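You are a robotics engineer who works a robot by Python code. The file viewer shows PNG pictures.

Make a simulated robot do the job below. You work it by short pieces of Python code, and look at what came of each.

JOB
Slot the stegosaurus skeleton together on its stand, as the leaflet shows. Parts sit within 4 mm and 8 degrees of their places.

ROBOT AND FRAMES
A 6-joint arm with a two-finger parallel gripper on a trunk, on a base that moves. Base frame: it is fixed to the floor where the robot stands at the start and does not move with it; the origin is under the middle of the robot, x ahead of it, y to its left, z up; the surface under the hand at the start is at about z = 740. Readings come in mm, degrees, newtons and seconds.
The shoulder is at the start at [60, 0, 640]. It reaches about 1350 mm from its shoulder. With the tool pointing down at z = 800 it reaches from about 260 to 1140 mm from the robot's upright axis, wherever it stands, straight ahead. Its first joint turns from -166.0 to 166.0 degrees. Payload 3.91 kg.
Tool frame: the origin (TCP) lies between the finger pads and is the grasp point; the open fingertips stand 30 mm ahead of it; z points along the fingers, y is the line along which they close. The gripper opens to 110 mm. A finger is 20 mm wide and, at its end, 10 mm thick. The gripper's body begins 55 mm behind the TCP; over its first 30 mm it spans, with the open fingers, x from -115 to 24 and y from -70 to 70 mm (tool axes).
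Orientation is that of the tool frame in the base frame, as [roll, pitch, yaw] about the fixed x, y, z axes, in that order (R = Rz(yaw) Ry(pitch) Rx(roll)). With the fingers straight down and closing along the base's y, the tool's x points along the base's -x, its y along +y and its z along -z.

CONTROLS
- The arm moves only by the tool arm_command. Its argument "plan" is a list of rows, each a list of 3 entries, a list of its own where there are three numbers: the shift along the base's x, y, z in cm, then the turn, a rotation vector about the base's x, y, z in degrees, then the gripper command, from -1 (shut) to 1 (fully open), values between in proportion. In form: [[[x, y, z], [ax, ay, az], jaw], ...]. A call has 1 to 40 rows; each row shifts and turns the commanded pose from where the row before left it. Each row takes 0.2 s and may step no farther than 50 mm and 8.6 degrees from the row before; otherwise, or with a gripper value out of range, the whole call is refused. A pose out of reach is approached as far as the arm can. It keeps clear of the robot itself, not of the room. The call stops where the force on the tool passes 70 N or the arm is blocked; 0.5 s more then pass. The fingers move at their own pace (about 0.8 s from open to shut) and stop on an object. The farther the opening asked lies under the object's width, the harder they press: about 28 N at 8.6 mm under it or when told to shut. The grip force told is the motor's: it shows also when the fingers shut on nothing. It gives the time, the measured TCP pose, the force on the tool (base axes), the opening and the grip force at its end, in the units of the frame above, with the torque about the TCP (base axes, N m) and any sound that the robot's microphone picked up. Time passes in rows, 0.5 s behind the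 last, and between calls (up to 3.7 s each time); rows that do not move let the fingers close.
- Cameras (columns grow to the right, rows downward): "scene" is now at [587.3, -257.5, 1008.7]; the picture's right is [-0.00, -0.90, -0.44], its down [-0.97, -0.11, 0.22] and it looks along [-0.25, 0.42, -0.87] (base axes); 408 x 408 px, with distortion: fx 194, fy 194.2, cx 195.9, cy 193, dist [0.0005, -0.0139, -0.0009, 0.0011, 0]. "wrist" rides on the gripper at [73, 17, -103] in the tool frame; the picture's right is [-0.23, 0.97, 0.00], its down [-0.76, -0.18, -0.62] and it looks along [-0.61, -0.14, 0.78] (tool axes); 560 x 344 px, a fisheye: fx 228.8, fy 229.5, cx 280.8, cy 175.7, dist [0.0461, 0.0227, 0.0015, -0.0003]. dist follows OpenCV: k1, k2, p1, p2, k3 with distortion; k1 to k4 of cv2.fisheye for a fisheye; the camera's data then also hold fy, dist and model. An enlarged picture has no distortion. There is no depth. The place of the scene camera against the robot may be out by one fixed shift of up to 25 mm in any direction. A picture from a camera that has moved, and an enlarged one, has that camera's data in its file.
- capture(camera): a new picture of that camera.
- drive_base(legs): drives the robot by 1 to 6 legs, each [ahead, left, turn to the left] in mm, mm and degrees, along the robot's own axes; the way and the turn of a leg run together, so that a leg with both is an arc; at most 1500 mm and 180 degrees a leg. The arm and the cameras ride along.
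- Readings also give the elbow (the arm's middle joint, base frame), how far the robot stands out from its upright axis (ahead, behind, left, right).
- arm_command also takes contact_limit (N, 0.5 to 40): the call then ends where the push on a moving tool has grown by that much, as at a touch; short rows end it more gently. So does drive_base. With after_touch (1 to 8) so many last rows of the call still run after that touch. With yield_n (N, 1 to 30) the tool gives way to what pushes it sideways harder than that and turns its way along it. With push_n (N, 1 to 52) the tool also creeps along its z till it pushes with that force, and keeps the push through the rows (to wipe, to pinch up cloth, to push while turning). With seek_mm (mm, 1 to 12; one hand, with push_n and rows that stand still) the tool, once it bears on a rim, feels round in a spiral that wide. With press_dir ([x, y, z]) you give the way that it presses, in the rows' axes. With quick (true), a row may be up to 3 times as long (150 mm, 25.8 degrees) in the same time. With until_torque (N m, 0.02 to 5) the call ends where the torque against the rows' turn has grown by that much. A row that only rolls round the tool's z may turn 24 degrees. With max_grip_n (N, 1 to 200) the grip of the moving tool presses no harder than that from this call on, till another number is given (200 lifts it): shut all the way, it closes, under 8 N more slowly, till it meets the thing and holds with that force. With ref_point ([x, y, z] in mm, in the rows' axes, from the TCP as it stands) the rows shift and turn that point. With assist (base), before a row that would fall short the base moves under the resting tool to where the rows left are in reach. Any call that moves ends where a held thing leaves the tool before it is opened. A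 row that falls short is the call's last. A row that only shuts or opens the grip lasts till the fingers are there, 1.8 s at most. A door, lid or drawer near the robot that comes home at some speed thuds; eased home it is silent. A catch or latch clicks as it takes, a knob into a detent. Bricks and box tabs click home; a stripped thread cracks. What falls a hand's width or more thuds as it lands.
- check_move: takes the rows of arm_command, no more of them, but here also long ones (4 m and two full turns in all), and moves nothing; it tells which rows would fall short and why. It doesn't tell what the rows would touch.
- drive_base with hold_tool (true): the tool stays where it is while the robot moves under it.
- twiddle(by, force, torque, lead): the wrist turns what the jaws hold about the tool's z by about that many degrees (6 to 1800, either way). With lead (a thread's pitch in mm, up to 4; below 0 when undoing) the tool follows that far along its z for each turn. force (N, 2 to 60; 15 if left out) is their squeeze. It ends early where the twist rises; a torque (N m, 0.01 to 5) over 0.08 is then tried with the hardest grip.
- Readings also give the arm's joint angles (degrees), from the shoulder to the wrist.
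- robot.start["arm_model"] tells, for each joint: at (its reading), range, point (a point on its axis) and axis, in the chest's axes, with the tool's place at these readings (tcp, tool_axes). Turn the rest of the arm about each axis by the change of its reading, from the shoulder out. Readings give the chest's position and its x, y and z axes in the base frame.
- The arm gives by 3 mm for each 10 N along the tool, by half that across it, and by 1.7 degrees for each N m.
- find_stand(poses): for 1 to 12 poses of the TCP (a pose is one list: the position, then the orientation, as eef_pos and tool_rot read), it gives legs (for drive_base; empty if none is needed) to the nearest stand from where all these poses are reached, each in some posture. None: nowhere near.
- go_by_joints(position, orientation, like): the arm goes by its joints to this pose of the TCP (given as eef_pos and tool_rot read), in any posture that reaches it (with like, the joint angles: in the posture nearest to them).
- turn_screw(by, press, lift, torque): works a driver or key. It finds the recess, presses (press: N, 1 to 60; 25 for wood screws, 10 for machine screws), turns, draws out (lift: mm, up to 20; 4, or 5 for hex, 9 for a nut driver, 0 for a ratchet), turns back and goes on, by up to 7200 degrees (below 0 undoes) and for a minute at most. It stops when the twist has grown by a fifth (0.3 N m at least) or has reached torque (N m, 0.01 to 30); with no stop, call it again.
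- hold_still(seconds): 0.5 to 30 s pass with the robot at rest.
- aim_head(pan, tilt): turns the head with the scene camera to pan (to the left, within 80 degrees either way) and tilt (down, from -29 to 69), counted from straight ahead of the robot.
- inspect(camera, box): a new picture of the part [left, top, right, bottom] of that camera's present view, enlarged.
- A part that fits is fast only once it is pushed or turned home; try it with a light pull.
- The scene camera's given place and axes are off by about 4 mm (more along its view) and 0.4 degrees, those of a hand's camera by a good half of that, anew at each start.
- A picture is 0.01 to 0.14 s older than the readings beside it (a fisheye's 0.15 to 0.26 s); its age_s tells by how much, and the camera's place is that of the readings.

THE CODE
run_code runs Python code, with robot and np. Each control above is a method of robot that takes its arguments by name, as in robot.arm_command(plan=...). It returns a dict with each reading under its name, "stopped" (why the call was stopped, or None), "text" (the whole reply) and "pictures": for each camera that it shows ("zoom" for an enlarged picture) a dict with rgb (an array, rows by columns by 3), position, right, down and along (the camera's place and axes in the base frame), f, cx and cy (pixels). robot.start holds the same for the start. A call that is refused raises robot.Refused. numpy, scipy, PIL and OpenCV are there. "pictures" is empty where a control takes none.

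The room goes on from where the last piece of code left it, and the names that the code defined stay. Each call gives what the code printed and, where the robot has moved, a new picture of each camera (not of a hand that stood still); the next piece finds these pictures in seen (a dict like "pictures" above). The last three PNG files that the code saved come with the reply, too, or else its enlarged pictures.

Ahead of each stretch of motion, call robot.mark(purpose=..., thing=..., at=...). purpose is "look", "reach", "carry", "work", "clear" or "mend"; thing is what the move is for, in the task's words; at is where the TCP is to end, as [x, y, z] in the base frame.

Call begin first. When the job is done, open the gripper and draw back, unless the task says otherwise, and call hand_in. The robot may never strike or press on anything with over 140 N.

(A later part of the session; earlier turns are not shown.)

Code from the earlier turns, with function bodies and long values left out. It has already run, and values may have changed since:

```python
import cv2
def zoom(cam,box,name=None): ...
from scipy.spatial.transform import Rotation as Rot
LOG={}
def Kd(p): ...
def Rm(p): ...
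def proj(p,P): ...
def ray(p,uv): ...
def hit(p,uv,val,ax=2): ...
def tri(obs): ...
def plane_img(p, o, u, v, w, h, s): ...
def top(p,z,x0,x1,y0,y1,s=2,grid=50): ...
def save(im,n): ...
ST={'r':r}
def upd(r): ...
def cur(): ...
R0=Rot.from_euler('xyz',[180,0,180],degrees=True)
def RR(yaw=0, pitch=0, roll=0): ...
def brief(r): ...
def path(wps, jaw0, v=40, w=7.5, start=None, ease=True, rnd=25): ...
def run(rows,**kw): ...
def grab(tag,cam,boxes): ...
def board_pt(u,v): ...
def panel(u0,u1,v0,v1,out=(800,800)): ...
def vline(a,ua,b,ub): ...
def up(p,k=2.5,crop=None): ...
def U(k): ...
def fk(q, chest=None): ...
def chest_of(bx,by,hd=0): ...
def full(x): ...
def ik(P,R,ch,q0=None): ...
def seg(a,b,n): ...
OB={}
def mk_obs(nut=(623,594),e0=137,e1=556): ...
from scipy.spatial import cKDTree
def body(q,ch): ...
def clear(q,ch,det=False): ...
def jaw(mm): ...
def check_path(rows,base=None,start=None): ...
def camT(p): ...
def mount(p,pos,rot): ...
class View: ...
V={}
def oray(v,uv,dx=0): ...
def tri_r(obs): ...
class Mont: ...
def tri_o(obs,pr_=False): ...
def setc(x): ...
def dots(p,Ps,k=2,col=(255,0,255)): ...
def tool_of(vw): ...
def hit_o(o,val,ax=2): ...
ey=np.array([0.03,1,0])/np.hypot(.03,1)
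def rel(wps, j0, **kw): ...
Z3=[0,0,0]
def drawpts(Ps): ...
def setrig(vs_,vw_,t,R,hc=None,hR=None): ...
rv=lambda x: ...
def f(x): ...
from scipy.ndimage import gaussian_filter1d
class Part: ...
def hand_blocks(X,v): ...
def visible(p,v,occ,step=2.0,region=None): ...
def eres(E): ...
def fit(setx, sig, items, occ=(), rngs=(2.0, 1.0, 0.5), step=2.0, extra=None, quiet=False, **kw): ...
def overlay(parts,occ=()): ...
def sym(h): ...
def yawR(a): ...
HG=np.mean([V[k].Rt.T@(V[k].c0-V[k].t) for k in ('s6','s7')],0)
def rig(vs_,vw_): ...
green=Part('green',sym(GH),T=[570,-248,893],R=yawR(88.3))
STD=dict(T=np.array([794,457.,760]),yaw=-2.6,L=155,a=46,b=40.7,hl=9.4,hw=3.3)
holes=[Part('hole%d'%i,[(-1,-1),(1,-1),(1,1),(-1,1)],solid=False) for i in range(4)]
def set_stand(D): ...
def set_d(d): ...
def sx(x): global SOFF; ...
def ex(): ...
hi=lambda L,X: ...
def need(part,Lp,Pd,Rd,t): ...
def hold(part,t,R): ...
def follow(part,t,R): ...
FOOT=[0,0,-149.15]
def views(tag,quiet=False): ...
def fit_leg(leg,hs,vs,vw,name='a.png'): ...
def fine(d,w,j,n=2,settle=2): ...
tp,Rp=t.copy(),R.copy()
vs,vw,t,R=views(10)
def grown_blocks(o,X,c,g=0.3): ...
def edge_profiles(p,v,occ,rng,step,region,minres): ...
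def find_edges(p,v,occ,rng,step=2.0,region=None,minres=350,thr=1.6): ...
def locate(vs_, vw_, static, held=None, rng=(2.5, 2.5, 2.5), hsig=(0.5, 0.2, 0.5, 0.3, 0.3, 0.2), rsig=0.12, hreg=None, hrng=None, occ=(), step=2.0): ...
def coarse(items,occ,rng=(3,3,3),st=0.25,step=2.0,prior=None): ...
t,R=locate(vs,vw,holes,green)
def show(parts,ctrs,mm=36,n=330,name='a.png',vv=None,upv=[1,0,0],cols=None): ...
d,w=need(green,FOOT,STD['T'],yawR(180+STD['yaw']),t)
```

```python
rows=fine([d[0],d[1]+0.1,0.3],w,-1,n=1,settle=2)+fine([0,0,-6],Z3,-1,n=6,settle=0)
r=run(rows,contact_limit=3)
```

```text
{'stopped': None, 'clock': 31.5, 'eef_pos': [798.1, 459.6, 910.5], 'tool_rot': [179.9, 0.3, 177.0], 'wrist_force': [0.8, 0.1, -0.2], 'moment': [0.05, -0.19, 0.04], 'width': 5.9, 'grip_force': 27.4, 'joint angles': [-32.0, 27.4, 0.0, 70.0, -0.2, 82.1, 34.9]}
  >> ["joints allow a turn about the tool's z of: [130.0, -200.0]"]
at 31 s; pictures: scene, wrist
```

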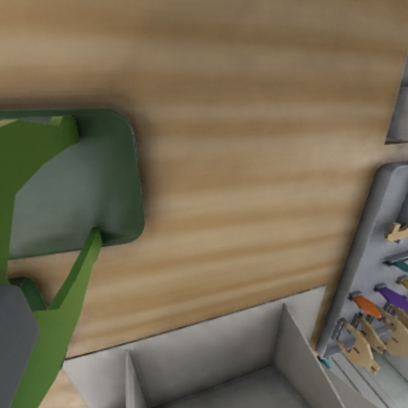

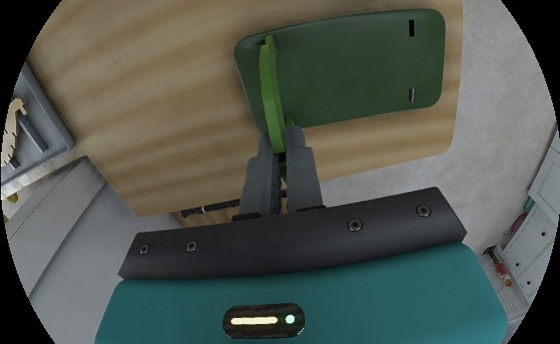

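```python
r=run(fine([0,0,-22],Z3,-1,n=11,settle=0),contact_limit=8)
```

```text
{'stopped': "stopped in row 9: the force on the tool changed by as much as was asked; the commanded pose now lies on the row's line, as far along as the tool got", 'clock': 33.9, 'eef_pos': [797.7, 460.4, 899.4], 'tool_rot': [179.9, 0.2, 177.0], 'wrist_force': [1.2, 0.7, 0.0], 'moment': [0.07, -0.08, -0.02], 'width': 5.9, 'grip_force': 28.1, 'joint angles': [-32.0, 27.5, 0.0, 71.0, -0.2, 81.1, 35.0]}
  >> ["joints allow a turn about the tool's z of: [130.0, -200.0]", "stopped in row 9: the force on the tool changed by as much as was asked; the commanded pose now lies on the row's line, as far along as the tool got"]
at 34 s; pictures: scene, wrist
```

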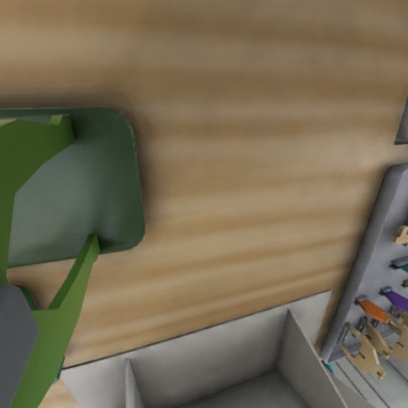

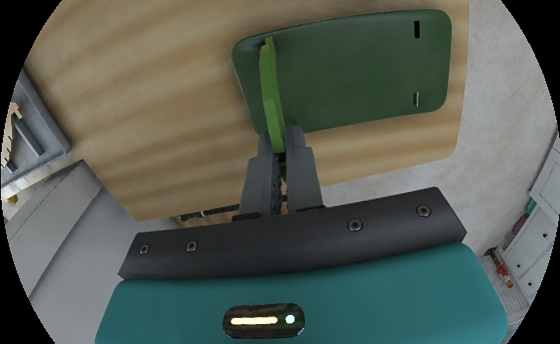

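```python
vs,vw,t,R=views(11)
for P in (holes[0].T,holes[1].T): vs.around(P,34); vw.around(P,47)
vw.around(holes[2].T,47); vw.around(holes[3].T,47); vs.around(green.w([0,0,-70]),70); vw.around(green.w([30,0,-60]),60)
t,R=locate(vs,vw,holes,green,hreg=lambda L,X:X[:,2]>768,hrng=(1,.5,3))
print('foot',green.w(FOOT),'top',green.T,Rot.from_matrix(green.R@yawR(-180-STD['yaw'])).as_rotvec(degrees=True))
# depth of a hole, from the earlier view: its far wall laid flat
h0=holes[0]; Rz=yawR(STD['yaw'])
a=V['s8'].plane(h0.T+Rz@[-14,3.17,4],Rz@[1,0,0],[0,0,-1],28,32,12)
b=V['s8'].plane(holes[1].T+Rz@[-14,3.17,4],Rz@[1,0,0],[0,0,-1],28,32,12)
c=vs.plane(STD['T']+Rz@[-70,-43,10],Rz@[1,0,0],[0,0,-1],140,48,8)
save(np.hstack([np.clip(np.hstack([a,b])*2.0,0,255).astype(np.uint8),c]),'a.png')
```

```text
tool [798.11 460.41 900.96] [-179.84    0.24  177.06] reading-tool [-0.41 -0.01 -1.56]
held coarse [0.5  0.   0.25] 3.74 305
fit [('green', 's', 180, 0.06), ('green', 'w', 126, 0.04)]
held moved in hand [ 0.58 -0.03  0.22 -0.04 -0.29 -0.04] now [ 1.78 -0.08  3.45]
coarse [-0.  -0.  -0.5] 2.72 74
fit [('hole0', 's', 12, 0.09), ('hole0', 'w', 2, 0.14), ('hole1', 's', 9, 0.04), ('hole1', 'w', 1, 0.12), ('hole2', 'w', 24, 0.04), ('hole3', 'w', 10, 0.05)]
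tool corr [ 0.07  0.07 -0.17] [-0.08  0.06  0.02] sd [0.24 0.13 0.17]
foot [796.62 460.49 748.18] top [796.41 460.48 897.33] [ 0.   -0.08 -0.14]
at 34 s; pictures: a.png
```

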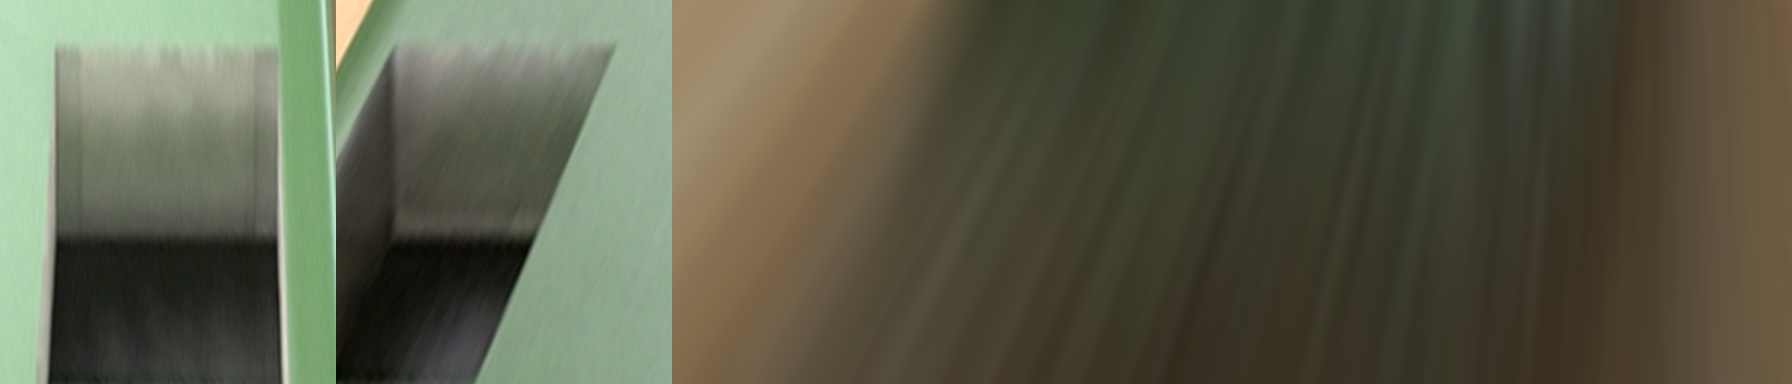

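```python
green.held=False
OB.clear(); mk_obs(nut=(622,597),e0=140,e1=559); OB['nut']=(OB['nut'][0].copy(),45)
OB['nut']=(seg(np.array([622,597,760.]),np.array([622,597,1046.]),30),36); OB['nuttop']=(seg(np.array([622,597,1080.]),np.array([622,597,1109.]),5),15)
TREES={k:cKDTree(v[0]) for k,v in OB.items()}
z=LOG['z0_5']; Rt0=R0.as_matrix()
for a_,b_ in [((163,553),(405,553)),((178,475),(385,475))]:
    da,db=Rt0.T@ray(z,a_),Rt0.T@ray(z,b_); ang=np.arccos(da[:2]@db[:2]/np.linalg.norm(da[:2])/np.linalg.norm(db[:2])); print('flange radius',74.7*np.sin(ang/2))
p,R=cur()
robot.mark(purpose='clear',thing='green leg',at=(p+[0,0,50]).tolist())
r=run([[Z3,Z3,jaw(22)]]+rel([([0,0,45],jaw(26))],jaw(22),v=30))
p,R=cur()
robot.mark(purpose='reach',thing='teal leg',at=[576.5,-45,880])
rows=path([([770,410,1020],RR(-8),jaw(30)),([612,160,1050],RR(-50),jaw(32)),([578,-30,1010],RR(-88),jaw(34)),([576.5,-45,940],RR(-91.7),jaw(34))],jaw(26),rnd=70)
if check_path(rows)>25: r=run(rows)
```

```text
flange radius 28.335813215737115
flange radius 30.20887602698611
{'stopped': None, 'clock': 35.8, 'eef_pos': [797.8, 459.7, 942.8], 'tool_rot': [179.8, 0.1, 177.1], 'wrist_force': [0.2, 0.6, 1.1], 'moment': [0.03, -0.06, -0.01], 'width': 25.6, 'grip_force': 0.0, 'joint angles': [-31.9, 27.4, 0.0, 66.6, 0.1, 85.6, 34.8]}
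  >> ["joints allow a turn about the tool's z of: [130.0, -200.0]"]
19 rows; min clearance ((64, 'head', 'wall'), 0, [635.0, 194.0, 1045.0]) max ik err 0 end q [  5.  -7.   0. 111.   0.  76.  86.]
{'stopped': None, 'clock': 40.8, 'eef_pos': [574.6, -43.4, 942.9], 'tool_rot': [-180.0, 0.0, 88.2], 'wrist_force': [-0.9, -0.5, -0.6], 'moment': [-0.04, 0.01, -0.04], 'width': 33.8, 'grip_force': 0.1, 'joint angles': [4.9, -7.2, 0.0, 110.9, 0.0, 76.3, 86.8]}
  >> ["joints allow a turn about the tool's z of: [80.0, -260.0]"]
at 41 s; pictures: scene, wrist
```

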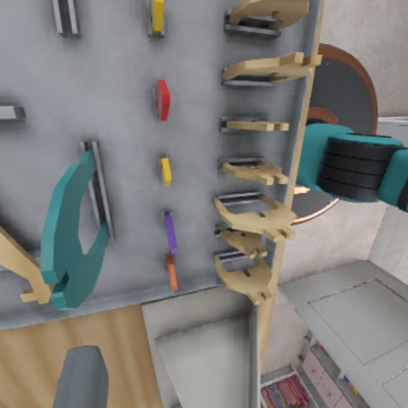

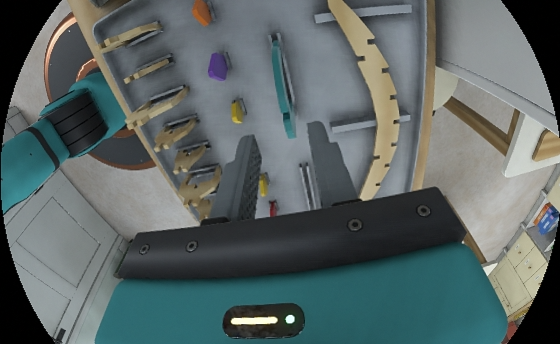

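```python
vs,vw,t,R=views(12)
for b in ([20,130,128,238],[20,215,128,323],[130,0,238,108],[130,95,238,203],[130,190,238,298],[215,0,323,108],[210,100,318,208],[205,200,313,308]): vs.add(b)
for b in ([235,20,347,132],[235,70,347,182],[310,0,422,112],[320,95,432,207],[175,0,287,112],[175,90,287,202],[90,10,202,122],[120,110,232,222]): vw.add(b)
M=Mont([v.crop([576.5,-45,868],40,400,upv=[1,0,0]) for v in (vs,vw)],2)
o=np.array([573.6,-45,0])
save(vs.plane(o+70*ey+[0,0,900],-ey,[0,0,-1],140,165,5),'b.png')
```

```text
tool [575.27 -44.46 943.93] [-179.74    0.03   88.27] reading-tool [-0.67  1.06 -1.03]
at 41 s; pictures: a.png, b.png
```

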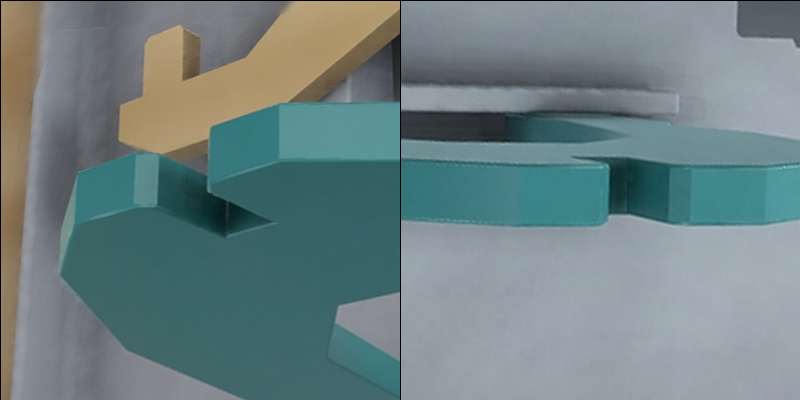

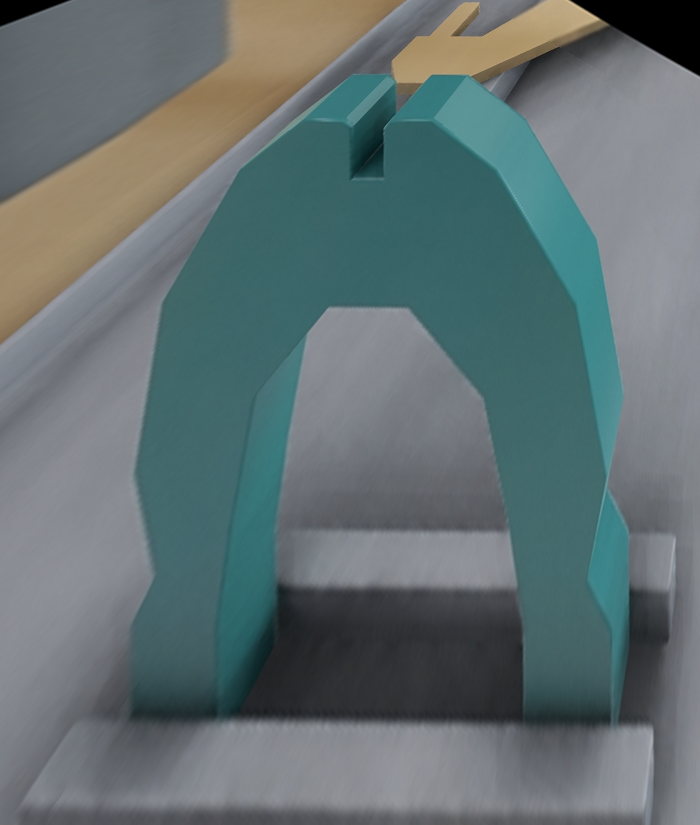

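```python
TH=np.array([(3.25,-11.7),(3.25,-1.4),(4.7,0),(13,0),(26,-10.3),(41.6,-36.6),(47.3,-70.5),(43.6,-92),(48.4,-101.5),(48.6,-131),(46.6,-133),(32.4,-133),(31.4,-131),(30.7,-100),(27.8,-78),(23,-56),(8,-37.5)])
teal=Part('teal',sym(TH),5.8,T=[576.4,-48.6,876],R=yawR(88.3))
its=[(teal,v,hi) for v in (vs,vw)]
sh,q,N=coarse(its,[teal],(2,3,3)); print(sh,q,N); teal.T+=sh
T0,Rg=teal.T.copy(),teal.R.copy()
def sx(x): teal.T=T0+x[:3]; teal.R=rv(x[3:6])@Rg; teal.out=sym(TH+x[6:].reshape(-1,2))
x,sd=fit(sx,[2,2,2,1,1,1]+[.4]*34,its,rngs=(1.5,.8,.4)); print(x[:6],teal.T); print(teal.out[:17].T)
show([teal],[teal.w([0,0,-50])],130,450)
print('in tool',R.T@(teal.T-t))
```

```text
[ 1.   1.5 -1.5] 3.42 568
fit [('teal', 's', 332, 0.05), ('teal', 'w', 248, 0.05)]
[-0.02  0.02 -0.54  0.08 -0.17 -0.22] [577.38 -47.08 873.96]
[[   3.3     3.22    4.87   13.15   26.27   42.32   48.37   43.91   49.68
    49.17   46.6    32.4    31.75   31.31   27.74   23.27    8.06]
 [ -11.43   -1.02    0.5     0.53   -9.71  -36.92  -70.86  -92.5  -101.99
  -131.   -133.   -133.   -131.    -99.98  -78.    -56.13  -38.01]]
in tool [-2.51  2.51 69.96]
at 41 s; pictures: a.png
```

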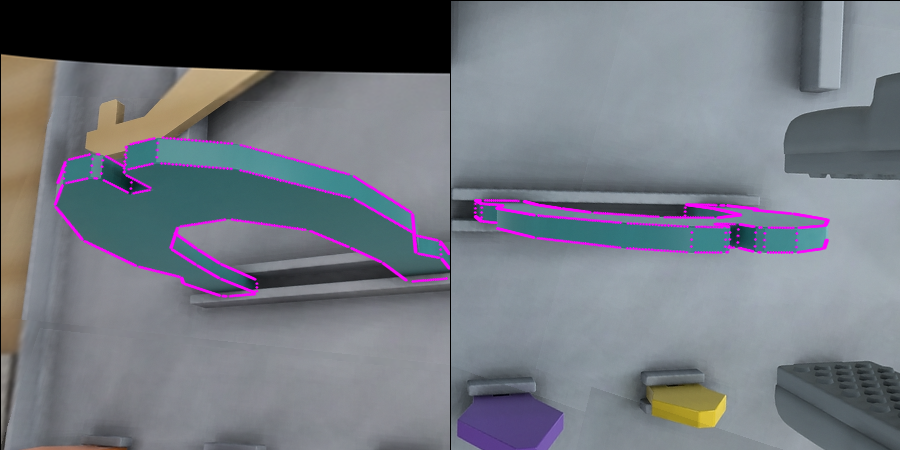

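```python
TH=teal.out[:17].copy(); TH[9:13]=[[49.0,-129.2],[46.8,-131],[32.3,-131],[31.6,-129.5]]; teal.out=sym(TH)
robot.mark(purpose='reach',thing='teal leg',at=(teal.T+[0,0,8]).tolist())
d=teal.T+[0,0,8]-t
r=run(rel([([d[0],d[1],-30],jaw(26)),(d,jaw(22))],jaw(34),v=25)+[[Z3,Z3,-1]])
p,R=cur(); PF=(holes[2].T+holes[3].T)/2; print(PF)
rows=path([(p+[0,0,45],R,-1),([585,20,1050],RR(-72),-1),([618,185,1070],RR(-35),-1),([785,430,1070],RR(-3),-1),([801,545,1035],RR(-2.7),-1),([PF[0],PF[1],965],RR(-2.7),-1),([PF[0],PF[1],925],RR(-2.7),-1)],-1,rnd=60)
print(check_path(rows), robot.check_move(plan=rows)['text'])
q,e=ik([PF[0],PF[1],885],RR(-2.7),chest_of(-1.8,-3.5)); print(q,e,clear(q,chest_of(-1.8,-3.5)))
```

```text
{'stopped': None, 'clock': 42.5, 'eef_pos': [577.8, -48.1, 879.5], 'tool_rot': [-179.7, -0.1, 88.3], 'wrist_force': [0.0, -0.3, -0.2], 'moment': [-0.01, 0.0, 0.01], 'width': 5.6, 'grip_force': 28.5, 'joint angles': [5.4, -5.5, 0.0, 116.0, 0.1, 69.7, 86.3]}
  >> ["joints allow a turn about the tool's z of: [80.0, -250.0]"]
[804.19 612.75 764.63]
26 rows; min clearance ((34, 'fore', 'nuttop'), 0, [804.0, 613.0, 925.0]) max ik err 0 end q [-39.  40.   0.  48.   0.  92.  42.]
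34 every row is in reach
[-39.37  40.     0.    52.23   0.12  87.83  42.08] 4.660557169867828e-13 (23, 'fore', 'nut')
at 43 s; pictures: scene, wrist
```

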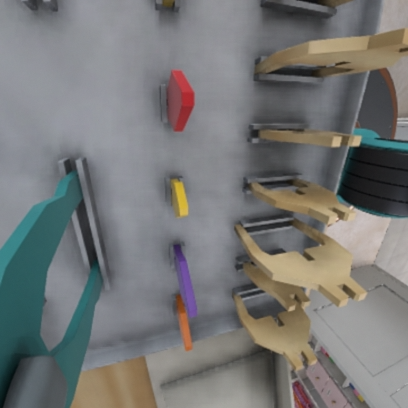

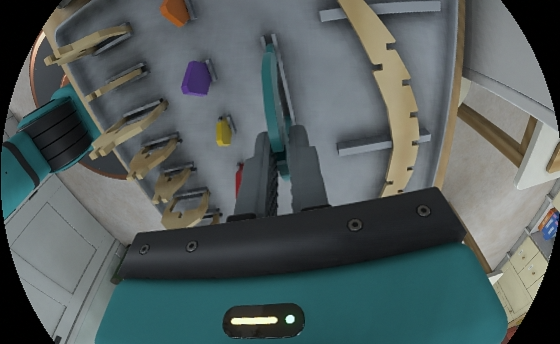

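```python
vs,vw,t,R=views(13)
for b in ([130,50,238,158],[140,160,248,268],[140,250,248,358],[240,0,408,168],[230,150,378,298],[220,235,368,383]): vs.add(b)
for b in ([310,0,422,112],[330,90,442,202],[150,0,262,112],[150,70,262,182],[40,15,172,147],[100,110,222,232]): vw.add(b)
hold(teal,t,R); print(teal.inh[0])
robot.mark(purpose='carry',thing='teal leg',at=[804.2,612.8,886])
r=run(rows+[[Z3,Z3,-1]]*2)
```

```text
tool [577.31 -49.34 880.7 ] [-179.56   -0.02   88.28] reading-tool [ 0.49  1.24 -1.2 ]
[2.26 0.06 6.73]
{'stopped': None, 'clock': 48.9, 'eef_pos': [807.6, 615.0, 927.2], 'tool_rot': [179.9, 0.0, 177.2], 'wrist_force': [-1.3, 0.8, -0.4], 'moment': [0.0, 0.02, -0.02], 'width': 5.7, 'grip_force': 28.0, 'joint angles': [-39.5, 40.2, 0.0, 46.8, 0.0, 92.7, 42.3]}
  >> ['mean force: [0.21, -0.05, -0.42]', "joints allow a turn about the tool's z of: [130.0, -210.0]"]
at 49 s; pictures: scene, wrist, 175_zoom.png, 176_zoom.png, 177_zoom.png
```

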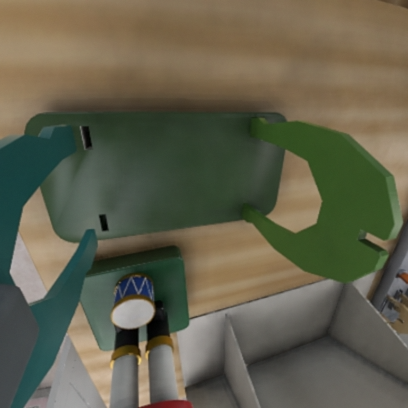

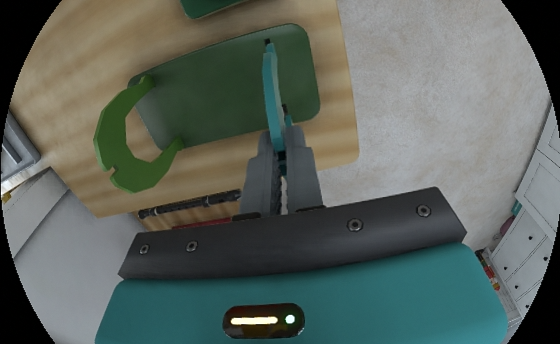

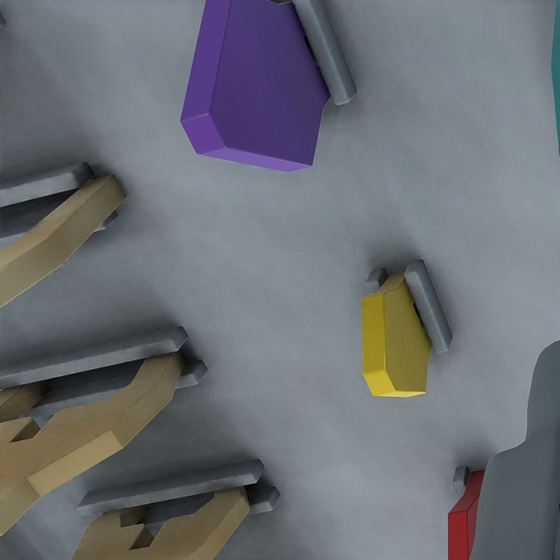

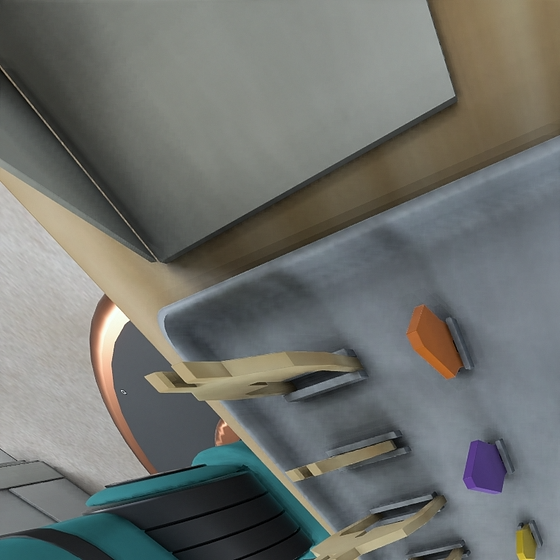

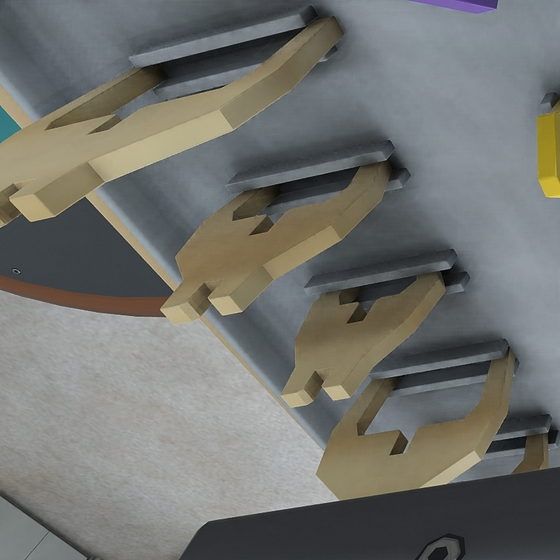

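```python
def mute(): save(np.zeros((4,4,3),np.uint8),'z.png')
vs,vw,t,R=views(14); follow(teal,t,R)
for P in (holes[2].T,holes[3].T): vs.around(P,34); vw.around(P,47)
vs.around(teal.w([0,0,-70]),75); vw.around(teal.w([30,0,-60]),60)
vs.around(green.w([0,0,-70]),85); vw.around(green.w([0,0,-70]),70); vs.around(green.T,40)
t,R=locate(vs,vw,holes[2:],teal,hrng=(2.5,.5,2.5),rng=(3,3,3))
T0,Rg=green.T.copy(),green.R.copy(); g0=np.array([797.04,460.5,748.4])
def sx(x): green.R=rv(x[3:6])@Rg; green.T=g0+x[:3]-green.R@FOOT
x,sd=fit(sx,[.5,.5,.5,1.5,.3,.3],[(green,v,lambda L,X:X[:,2]>768) for v in (vs,vw)],occ=[teal],rngs=(3,1.5,.7,.4)); print('green',x,green.T)
TF=[0,0,-131]
show([teal,green]+holes,[holes[2].T,holes[3].T,green.T],40,300)
d,w=need(teal,TF,PF,yawR(180+STD['yaw']),t); print('tcp shift',d,'turn',w,'foot off',PF-teal.w(TF))
```

```text
tool [808.78 615.78 928.22] [-179.92    0.04  177.21] reading-tool [-1.18 -0.78 -1.02]
held coarse [ 0.   -0.5  -0.25] 2.64 377
fit [('teal', 's', 196, 0.06), ('teal', 'w', 173, 0.05)]
held moved in hand [-0.16  0.5  -1.81  0.47 -0.21 -0.05] now [2.07 0.06 5.17]
coarse [-0.    0.25  0.25] 2.8 69
fit [('hole2', 's', 24, 0.06), ('hole2', 'w', 7, 0.21), ('hole3', 's', 17, 0.01), ('hole3', 'w', 6, 0.11)]
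tool corr [0.14 0.37 0.  ] [0.   0.07 0.04] sd [0.31 0.33 0.13]
fit [('green', 's', 342, 0.1), ('green', 'w', 382, 0.09)]
green [-0.45 -0.08 -0.51  0.27  0.12 -0.07] [796.69 459.71 897.04]
tcp shift [ -2.63  -3.54 -27.42] turn [-0.05  0.12  0.21] foot off [ -2.93  -3.67 -27.42]
at 49 s; pictures: a.png
```

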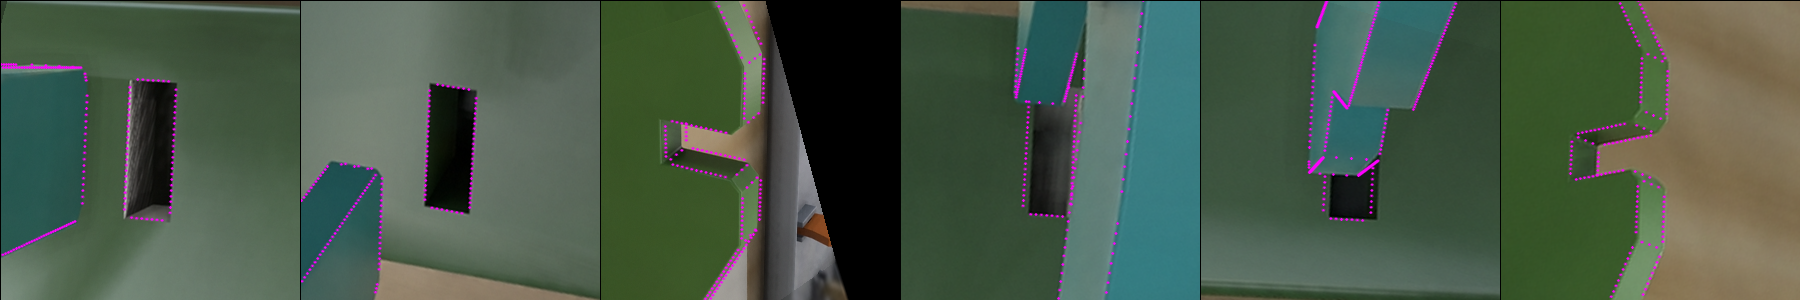

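```python
def joint(vs_,vw_,free,held=None,rngs=(.9,.5,.3),occ=(),step=2.0,tsig=(1,1,1,.12,.12,.12),hsig=(.3,.3,.3,.1,.1,.1),shape=None,quiet=False):
    # free: list of (part, region, pivot(local), sig6 in the part's axes or None)
    t0,R0_=vs_.t.copy(),vs_.Rt.copy(); cs,cw,Rs,Rw=vs_.c.copy(),vw_.c.copy(),vs_.R.copy(),vw_.R.copy()
    P0=[(p.T.copy(),p.R.copy()) for p,_,_,_ in free]; sig=list(tsig)+list(hsig); idx=[]
    for p,_,_,sg in free: idx.append(len(sig) if sg is not None else None); sig+=list(sg) if sg is not None else []
    ns=len(sig); sig+=list(shape[1]) if shape else []
    def sx(x):
        Q=rv(x[3:6]); t=t0+x[:3]
        vs_.c=t+Q@(cs+x[6:9]-t0); vw_.c=t+Q@(cw-t0); vs_.R=rv(x[9:12])@Rs@Q.T; vw_.R=Rw@Q.T; vs_.t=vw_.t=t; vs_.Rt=vw_.Rt=Q@R0_
        for (p,_,pv,sg),(T,R),i in zip(free,P0,idx):
            if i is not None: R2=R@rv(x[i+3:i+6]); T=T+R@(np.array(pv,float)+x[i:i+3])-R2@pv; R=R2
            if p is held: T=t+Q@(T-t0); R=Q@R
            p.T,p.R=T,R
        if shape: shape[0](x[ns:])
    oc=[f[0] for f in free]+list(occ)
    x,sd=fit(sx,np.maximum(sig,1e-3),[(f[0],v,f[1]) for f in free for v in (vs_,vw_)],occ=oc,rngs=rngs,step=step,quiet=quiet)
    if not quiet:
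        print('tool',x[:6],'head',x[6:12],[(f[0].name,x[i:i+6]) for f,i in zip(free,idx) if i is not None],x[ns:])
    if held: hold(held,vs_.t,vs_.Rt)
    return vs_.t,vs_.Rt
ab=lambda L,X:X[:,2]>768
TH=teal.out[:17].copy()
def shp(x):
    g_=TH.copy(); g_[9:13,1]+=x[0]; teal.out=sym(g_)
t,R=joint(vs,vw,[(teal,None,[0,0,-15],(1,.15,1,.3,.3,.15)),(green,ab,FOOT,(.3,.2,.3,1,.2,.2))]+[(h_,None,Z3,None) for h_ in holes[2:]],held=teal,shape=(shp,[1]))
TF=[0,0,teal.out[10,1]]; print(teal.inh[0],TF)
show([teal,green]+holes,[holes[2].T,holes[3].T,green.T],40,300)
d,w=need(teal,TF,PF,yawR(180+STD['yaw']),t); print('tcp shift',d,'turn',w,'foot off',PF-teal.w(TF))
```

```text
fit [('teal', 's', 204, 0.05), ('teal', 'w', 176, 0.06), ('green', 's', 347, 0.06), ('green', 'w', 387, 0.07), ('hole2', 's', 24, 0.06), ('hole2', 'w', 10, 0.11), ('hole3', 's', 17, 0.03), ('hole3', 'w', 4, 0.07)]
tool [ 0.03  0.52 -0.15  0.02  0.03  0.14] head [ 0.22 -0.38  0.08  0.1  -0.04 -0.14] [('teal', array([-0.19,  0.01, -0.17,  0.01, -0.32,  0.01])), ('green', array([-0.3 , -0.24,  0.06,  0.16, -0.01,  0.15]))] [-1.28]
[1.8  0.06 5.35] [0, 0, np.float64(-132.28222081515958)]
tcp shift [ -2.96  -4.04 -25.81] turn [-0.08 -0.23  0.07] foot off [ -2.42  -4.23 -25.81]
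at 49 s; pictures: a.png
```

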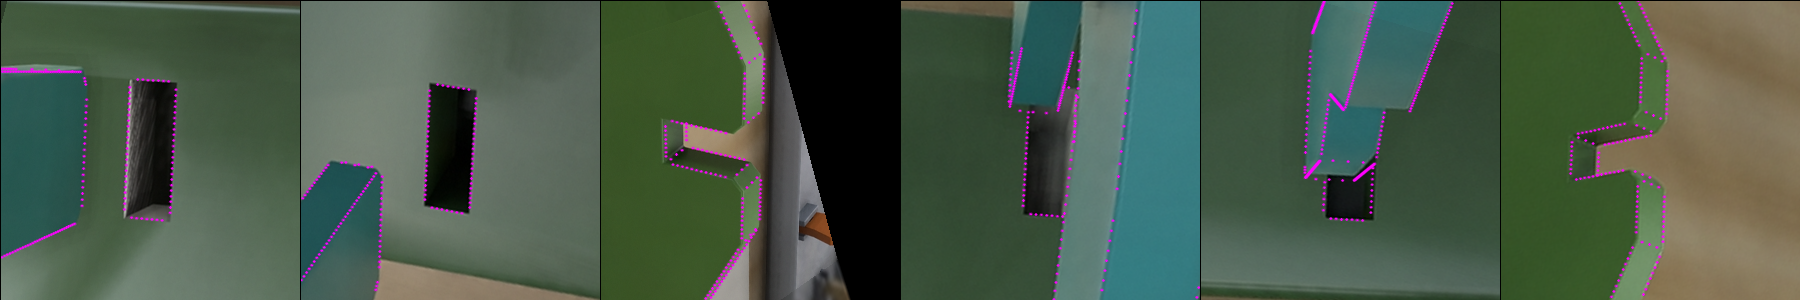

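```python
TH[9:13,1]+=0.2; teal.out=sym(TH); TF=[0,0,teal.out[10,1]]
d,w=need(teal,TF,PF+[0,0,4],yawR(180+STD['yaw']),t); tp,Rp=t.copy(),R.copy()
r=run(rel([(d,-1,w)],-1,v=12)+[[Z3,Z3,-1]]*2)
```

```text
{'stopped': None, 'clock': 50.2, 'eef_pos': [801.8, 609.8, 902.5], 'tool_rot': [180.0, 0.4, 177.2], 'wrist_force': [-0.7, 1.1, 0.7], 'moment': [-0.01, 0.05, 0.01], 'width': 5.7, 'grip_force': 27.7, 'joint angles': [-39.5, 38.4, 0.0, 52.4, -0.3, 88.5, 42.3]}
  >> ['mean force: [0.31, -0.17, -0.16]', "joints allow a turn about the tool's z of: [130.0, -210.0]"]
at 50 s; pictures: scene, wrist
```

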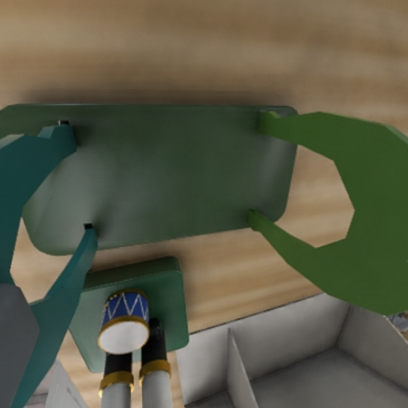

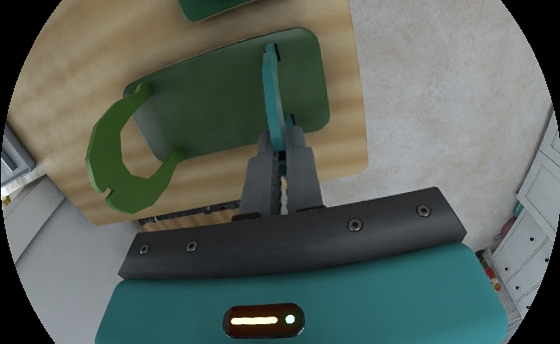

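```python
vs,vw,t,R=views(15); follow(teal,t,R); print('asked',d,w,'got',t-V['s14'].c0+V['s14'].Rt@HG)
for P in (holes[2].T,holes[3].T): vs.around(P,34); vw.around(P,47)
vs.around(teal.w([0,0,-70]),75); vw.around(teal.w([30,0,-60]),60)
vs.around(green.w([0,0,-70]),85); vw.around(green.w([0,0,-70]),70)
t,R=locate(vs,vw,holes[2:]+[(green,ab)],teal,rng=(2,2,2))
t,R=joint(vs,vw,[(teal,None,[0,0,-15],(.3,.15,.3,.2,.2,.15)),(green,ab,FOOT,(.3,.2,.3,.5,.2,.2))]+[(h_,None,Z3,None) for h_ in holes[2:]],held=teal,rngs=(.6,.4,.3))
show([teal]+holes,[holes[2].T,holes[3].T],30,400)
d,w=need(teal,TF,PF,yawR(180+STD['yaw']),t); print('tcp shift',d,'turn',w,'foot off',PF-teal.w(TF))
```

```text
tool [802.19 610.05 904.  ] [-179.86    0.48  177.21] reading-tool [-0.39 -0.25 -1.5 ]
asked [ -2.96  -4.04 -23.29] [-0.08 -0.23  0.07] got [ -6.46  -5.54 -24.34]
fit [('teal', 's', 217, 0.08), ('teal', 'w', 186, 0.06)]
held moved in hand [ 0.07 -0.05 -0.16 -0.05 -0.12  0.03] now [1.87 0.   5.19]
coarse [0.5  0.25 0.5 ] 3.29 647
fit [('hole2', 's', 5, 0.17), ('hole2', 'w', 6, 0.13), ('hole3', 's', 7, 0.11), ('hole3', 'w', 11, 0.18), ('green', 's', 202, 0.13), ('green', 'w', 400, 0.07)]
tool corr [0.58 0.5  0.28] [-0.09  0.09  0.  ] sd [0.06 0.05 0.06]
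fit [('teal', 's', 214, 0.07), ('teal', 'w', 184, 0.06), ('green', 's', 214, 0.05), ('green', 'w', 398, 0.07), ('hole2', 's', 5, 0.07), ('hole2', 'w', 5, 0.02), ('hole3', 's', 8, 0.02), ('hole3', 'w', 9, 0.03)]
tool [-0.1  -0.18  0.09  0.02 -0.    0.02] head [-0.27 -0.17 -0.35 -0.02  0.09  0.02] [('teal', array([ 0.04,  0.04, -0.1 , -0.04, -0.09, -0.03])), ('green', array([ 0.14,  0.06,  0.05,  0.  , -0.02,  0.09]))] []
tcp shift [ 3.4   2.37 -3.64] turn [0.01 0.26 0.28] foot off [ 2.8   2.38 -3.63]
at 50 s; pictures: a.png
```

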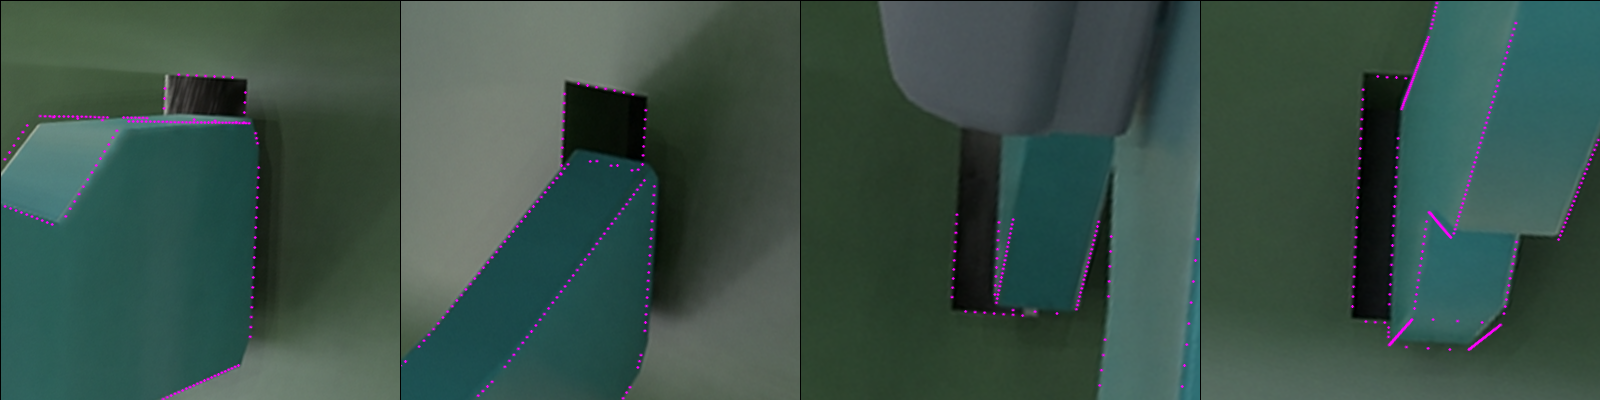

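```python
tp,Rp=rig(V['s15'],V['w15']); d=d+[0,0,1.8]
r=run(fine(d,w,-1,n=2,settle=3))
```

```text
{'stopped': None, 'clock': 51.3, 'eef_pos': [805.2, 611.9, 900.8], 'tool_rot': [-179.9, 0.3, 177.7], 'wrist_force': [-0.3, -0.5, 0.4], 'moment': [-0.04, 0.01, 0.02], 'width': 5.7, 'grip_force': 28.3, 'joint angles': [-39.5, 38.9, 0.0, 51.9, -0.3, 88.7, 41.8]}
  >> ['mean force: [-0.27, 0.17, -0.1]', "joints allow a turn about the tool's z of: [130.0, -210.0]"]
at 51 s; pictures: scene, wrist
```

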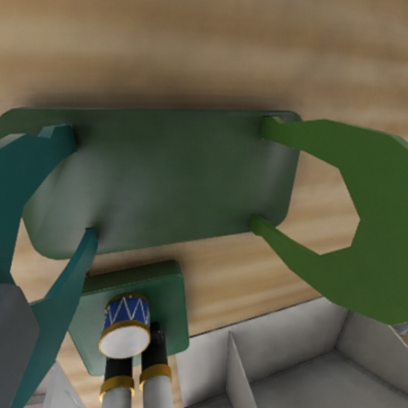

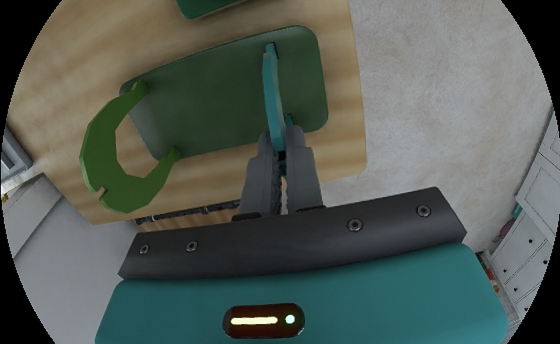

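```python
vs,vw,t,R=views(16); follow(teal,t,R); print('asked',d,w,'got',t-tp,Rot.from_matrix(R@Rp.T).as_rotvec(degrees=True))
for P in (holes[2].T,holes[3].T): vs.around(P,34); vw.around(P,47)
vs.around(teal.w([0,0,-70]),75); vw.around(teal.w([30,0,-60]),60)
vs.around(green.w([0,0,-70]),85); vw.around(green.w([0,0,-70]),70)
t,R=locate(vs,vw,holes[2:]+[(green,ab)],teal,rng=(2,2,2))
t,R=joint(vs,vw,[(teal,None,[0,0,-15],(.3,.15,.3,.2,.2,.15)),(green,ab,FOOT,(.3,.2,.3,.5,.2,.2))]+[(h_,None,Z3,None) for h_ in holes[2:]],held=teal,rngs=(.6,.4,.3))
show([teal]+holes,[holes[2].T,holes[3].T],30,400)
d,w=need(teal,TF,PF,yawR(180+STD['yaw']),t); print('tcp shift',d,'turn',w,'foot off',PF-teal.w(TF))
```

```text
tool [805.19 611.7  901.33] [-179.79    0.42  177.71] reading-tool [ 0.01  0.2  -0.53]
asked [ 3.4   2.37 -1.84] [0.01 0.26 0.28] got [ 3.    1.65 -2.67] [-0.06  0.06  0.49]
fit [('teal', 's', 213, 0.08), ('teal', 'w', 182, 0.05)]
held moved in hand [ 0.03  0.03 -0.13  0.03 -0.14 -0.01] now [ 1.91 -0.02  5.17]
coarse [ 0.25  0.25 -0.  ] 3.49 630
fit [('hole2', 'w', 7, 0.03), ('hole3', 's', 4, 0.11), ('hole3', 'w', 9, 0.02), ('green', 's', 210, 0.07), ('green', 'w', 380, 0.08)]
tool corr [ 0.2   0.41 -0.06] [-0.06  0.09  0.06] sd [0.06 0.05 0.06]
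fit [('teal', 's', 213, 0.08), ('teal', 'w', 184, 0.06), ('green', 's', 208, 0.05), ('green', 'w', 379, 0.07), ('hole2', 's', 2, 0.04), ('hole2', 'w', 7, 0.02), ('hole3', 's', 4, 0.04), ('hole3', 'w', 9, 0.01)]
tool [-0.07 -0.02 -0.02  0.   -0.03 -0.02] head [-0.13 -0.19  0.17 -0.01  0.04  0.01] [('teal', array([ 0.13, -0.02,  0.15,  0.02, -0.04, -0.02])), ('green', array([ 0.09, -0.03,  0.02, -0.01,  0.02,  0.01]))] []
tcp shift [ 0.9   0.59 -0.8 ] turn [ 0.11  0.32 -0.22] foot off [ 0.14  0.86 -0.79]
at 51 s; pictures: a.png
```

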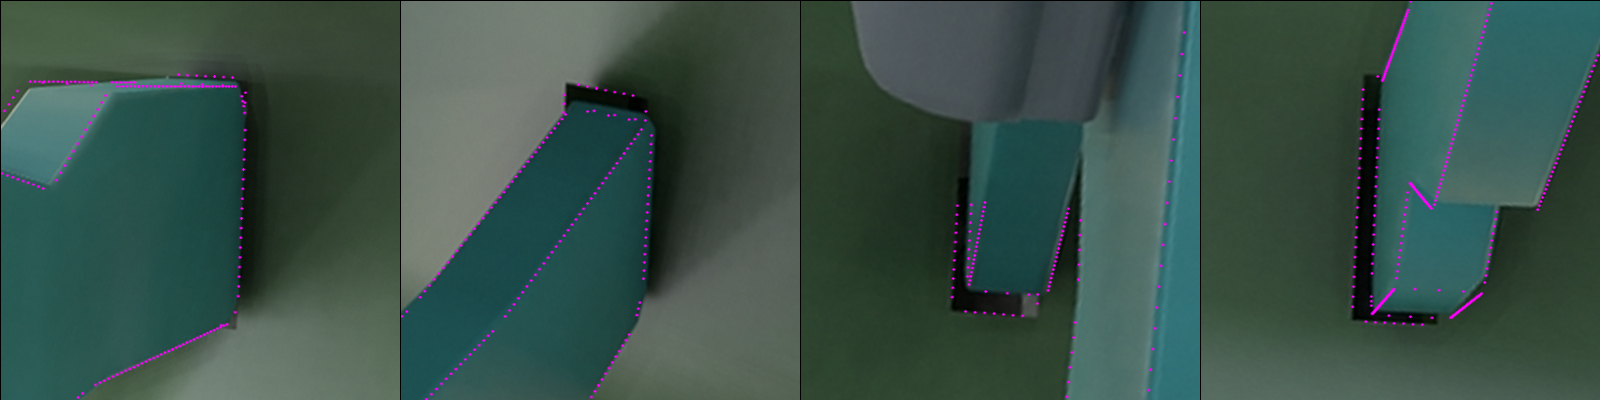

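```python
z0=ST['r']['eef_pos'][2]
r=run(fine([0.3,1.1,0.2],[0,0,-0.15],-1,n=1,settle=2)+fine([0,0,-6],Z3,-1,n=5,settle=0),contact_limit=3)
if not r['stopped']: r=run(fine([0,0,-16],Z3,-1,n=7,settle=0),contact_limit=8)
print('sank',z0-r['eef_pos'][2])
```

```text
{'stopped': "stopped in row 7: the force on the tool changed by as much as was asked; the commanded pose now lies on the row's line, as far along as the tool got", 'clock': 53.3, 'eef_pos': [804.0, 612.8, 900.0], 'tool_rot': [-179.9, 0.3, 177.7], 'wrist_force': [-0.1, 0.2, 0.2], 'moment': [-0.04, -0.03, -0.02], 'width': 5.7, 'grip_force': 28.3, 'joint angles': [-39.6, 39.0, 0.0, 51.7, -0.4, 88.7, 41.9]}
  >> ["joints allow a turn about the tool's z of: [130.0, -210.0]", "stopped in row 7: the force on the tool changed by as much as was asked; the commanded pose now lies on the row's line, as far along as the tool got"]
sank 0.7999999999999545
at 53 s; pictures: scene, wrist
```

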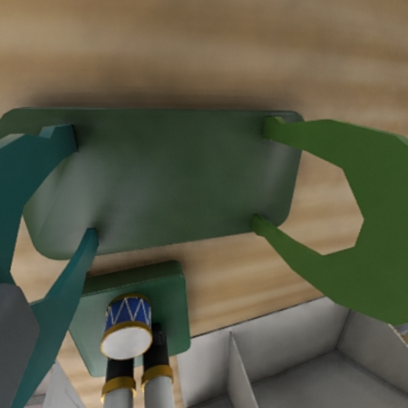

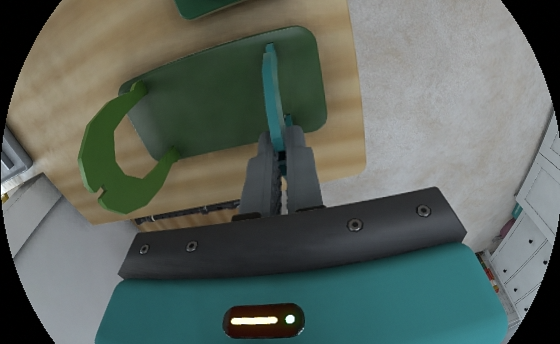

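```python
def leg_meas(tag):
    global vs,vw,t,R
    vs,vw,t,R=views(tag); follow(teal,t,R)
    for P in (holes[2].T,holes[3].T): vs.around(P,34); vw.around(P,47)
    vs.around(teal.w([0,0,-70]),75); vw.around(teal.w([30,0,-60]),60)
    vs.around(green.w([0,0,-70]),85); vw.around(green.w([0,0,-70]),70)
    t,R=locate(vs,vw,holes[2:]+[(green,ab)],teal,rng=(2,2,2),hreg=lambda L,X:X[:,2]>765)
    t,R=joint(vs,vw,[(teal,lambda L,X:X[:,2]>765,[0,0,-15],(.3,.15,.3,.2,.2,.15)),(green,ab,FOOT,(.3,.2,.3,.5,.2,.2))]+[(h_,None,Z3,None) for h_ in holes[2:]],held=teal,rngs=(.6,.4,.3),quiet=True)
    d,w=need(teal,TF,PF,yawR(180+STD['yaw']),t); print('tcp shift',d,'turn',w,'foot off',PF-teal.w(TF))
leg_meas(17)
M=Mont([v.crop(P,30,400,upv=[1,0,0]) for v in (vs,vw) for P in (holes[2].T,holes[3].T)],4)
for c in M.cr: c['rgb']=np.clip(255*(c['rgb']/255)**0.6,0,255).astype(np.uint8)
M.save()
```

```text
tool [805.1  613.36 900.42] [-179.73    0.49  177.72] reading-tool [-1.1  -0.56 -0.42]
fit [('teal', 's', 195, 0.08), ('teal', 'w', 173, 0.05)]
held moved in hand [-0.17 -0.01  0.11  0.01  0.01 -0.06] now [ 1.86 -0.    5.13]
coarse [0.25 0.25 0.25] 3.34 658
fit [('hole2', 's', 12, 0.05), ('hole2', 'w', 5, 0.07), ('hole3', 's', 11, 0.15), ('hole3', 'w', 3, 0.02), ('green', 's', 213, 0.06), ('green', 'w', 389, 0.07)]
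tool corr [-0.    0.42  0.05] [-0.08  0.05  0.08] sd [0.05 0.04 0.05]
tcp shift [ 1.13 -1.06  0.07] turn [ 0.26  0.44 -0.36] foot off [ 0.09 -0.44  0.08]
at 53 s; pictures: a.png
```

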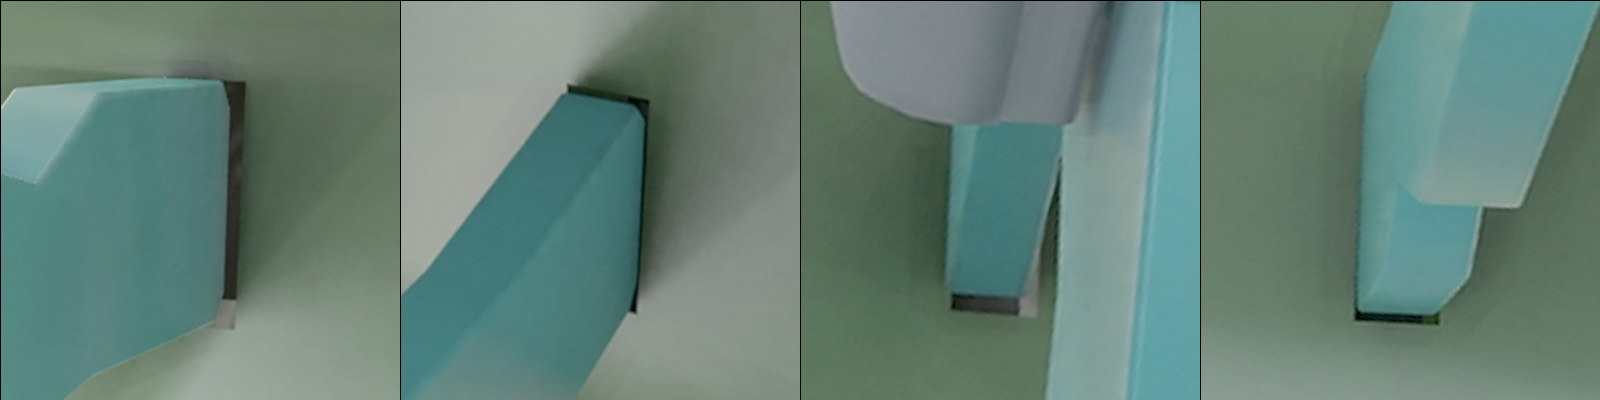

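```python
z0=ST['r']['eef_pos'][2]
r=run(fine([0,-0.45,0],[0,0,-0.55],-1,n=2,settle=1)+fine([0,0,-6],Z3,-1,n=6,settle=0),contact_limit=4)
if not r['stopped']: r=run(fine([0,0,-16],Z3,-1,n=7,settle=0),contact_limit=8)
print('sank',z0-r['eef_pos'][2])
```

```text
{'stopped': "stopped in row 6: the force on the tool changed by as much as was asked; the commanded pose now lies on the row's line, as far along as the tool got", 'clock': 54.9, 'eef_pos': [805.3, 611.7, 899.3], 'tool_rot': [179.8, -0.1, 177.2], 'wrist_force': [0.9, 0.4, 0.9], 'moment': [-0.03, -0.03, 0.02], 'width': 5.7, 'grip_force': 27.4, 'joint angles': [-39.4, 39.2, 0.0, 51.5, 0.2, 88.9, 42.1]}
  >> ["joints allow a turn about the tool's z of: [130.0, -210.0]", "stopped in row 6: the force on the tool changed by as much as was asked; the commanded pose now lies on the row's line, as far along as the tool got"]
sank 0.7000000000000455
at 55 s; pictures: scene, wrist
```

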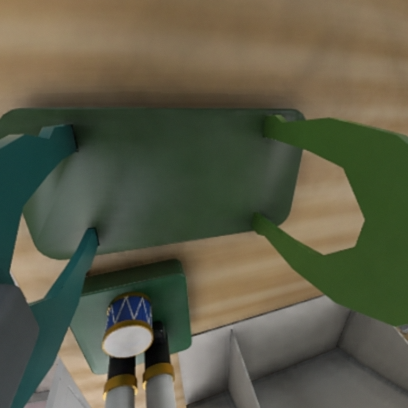

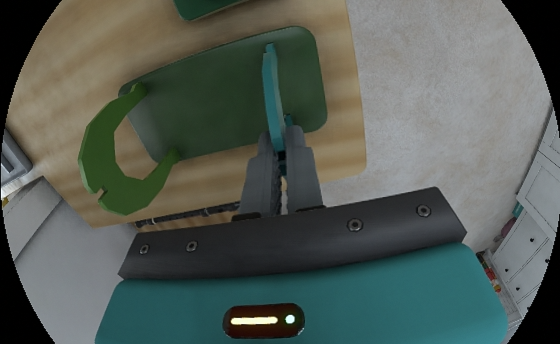

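```python
def raw4(ctrs,mm=30,n=400,upv=[1,0,0],g=0.6,name='a.png'):
    M=Mont([v.crop(P,mm,n,upv=upv) for v in (vs,vw) for P in ctrs],min(6,2*len(ctrs)),name)
    for c in M.cr: c['rgb']=np.clip(255*(c['rgb']/255)**g,0,255).astype(np.uint8)
    M.save(); return M
leg_meas(18); raw4([holes[2].T,holes[3].T])
```

```text
tool [806.25 612.61 900.6 ] [179.91  -0.04 177.22] reading-tool [-0.95 -0.91 -1.3 ]
fit [('teal', 's', 199, 0.09), ('teal', 'w', 172, 0.05)]
held moved in hand [-0.07 -0.03  0.1  -0.09 -0.03 -0.07] now [ 1.89 -0.03  5.13]
coarse [0.25 0.25 0.25] 3.49 625
fit [('hole2', 's', 12, 0.05), ('hole2', 'w', 5, 0.02), ('hole3', 's', 4, 0.07), ('hole3', 'w', 2, 0.07), ('green', 's', 207, 0.1), ('green', 'w', 385, 0.08)]
tool corr [-0.02  0.14  0.08] [ 0.01 -0.02  0.09] sd [0.06 0.05 0.05]
tcp shift [ 0.04 -0.25 -0.24] turn [-0.25 -0.04  0.21] foot off [ 0.14 -0.85 -0.24]
at 55 s; pictures: a.png
```

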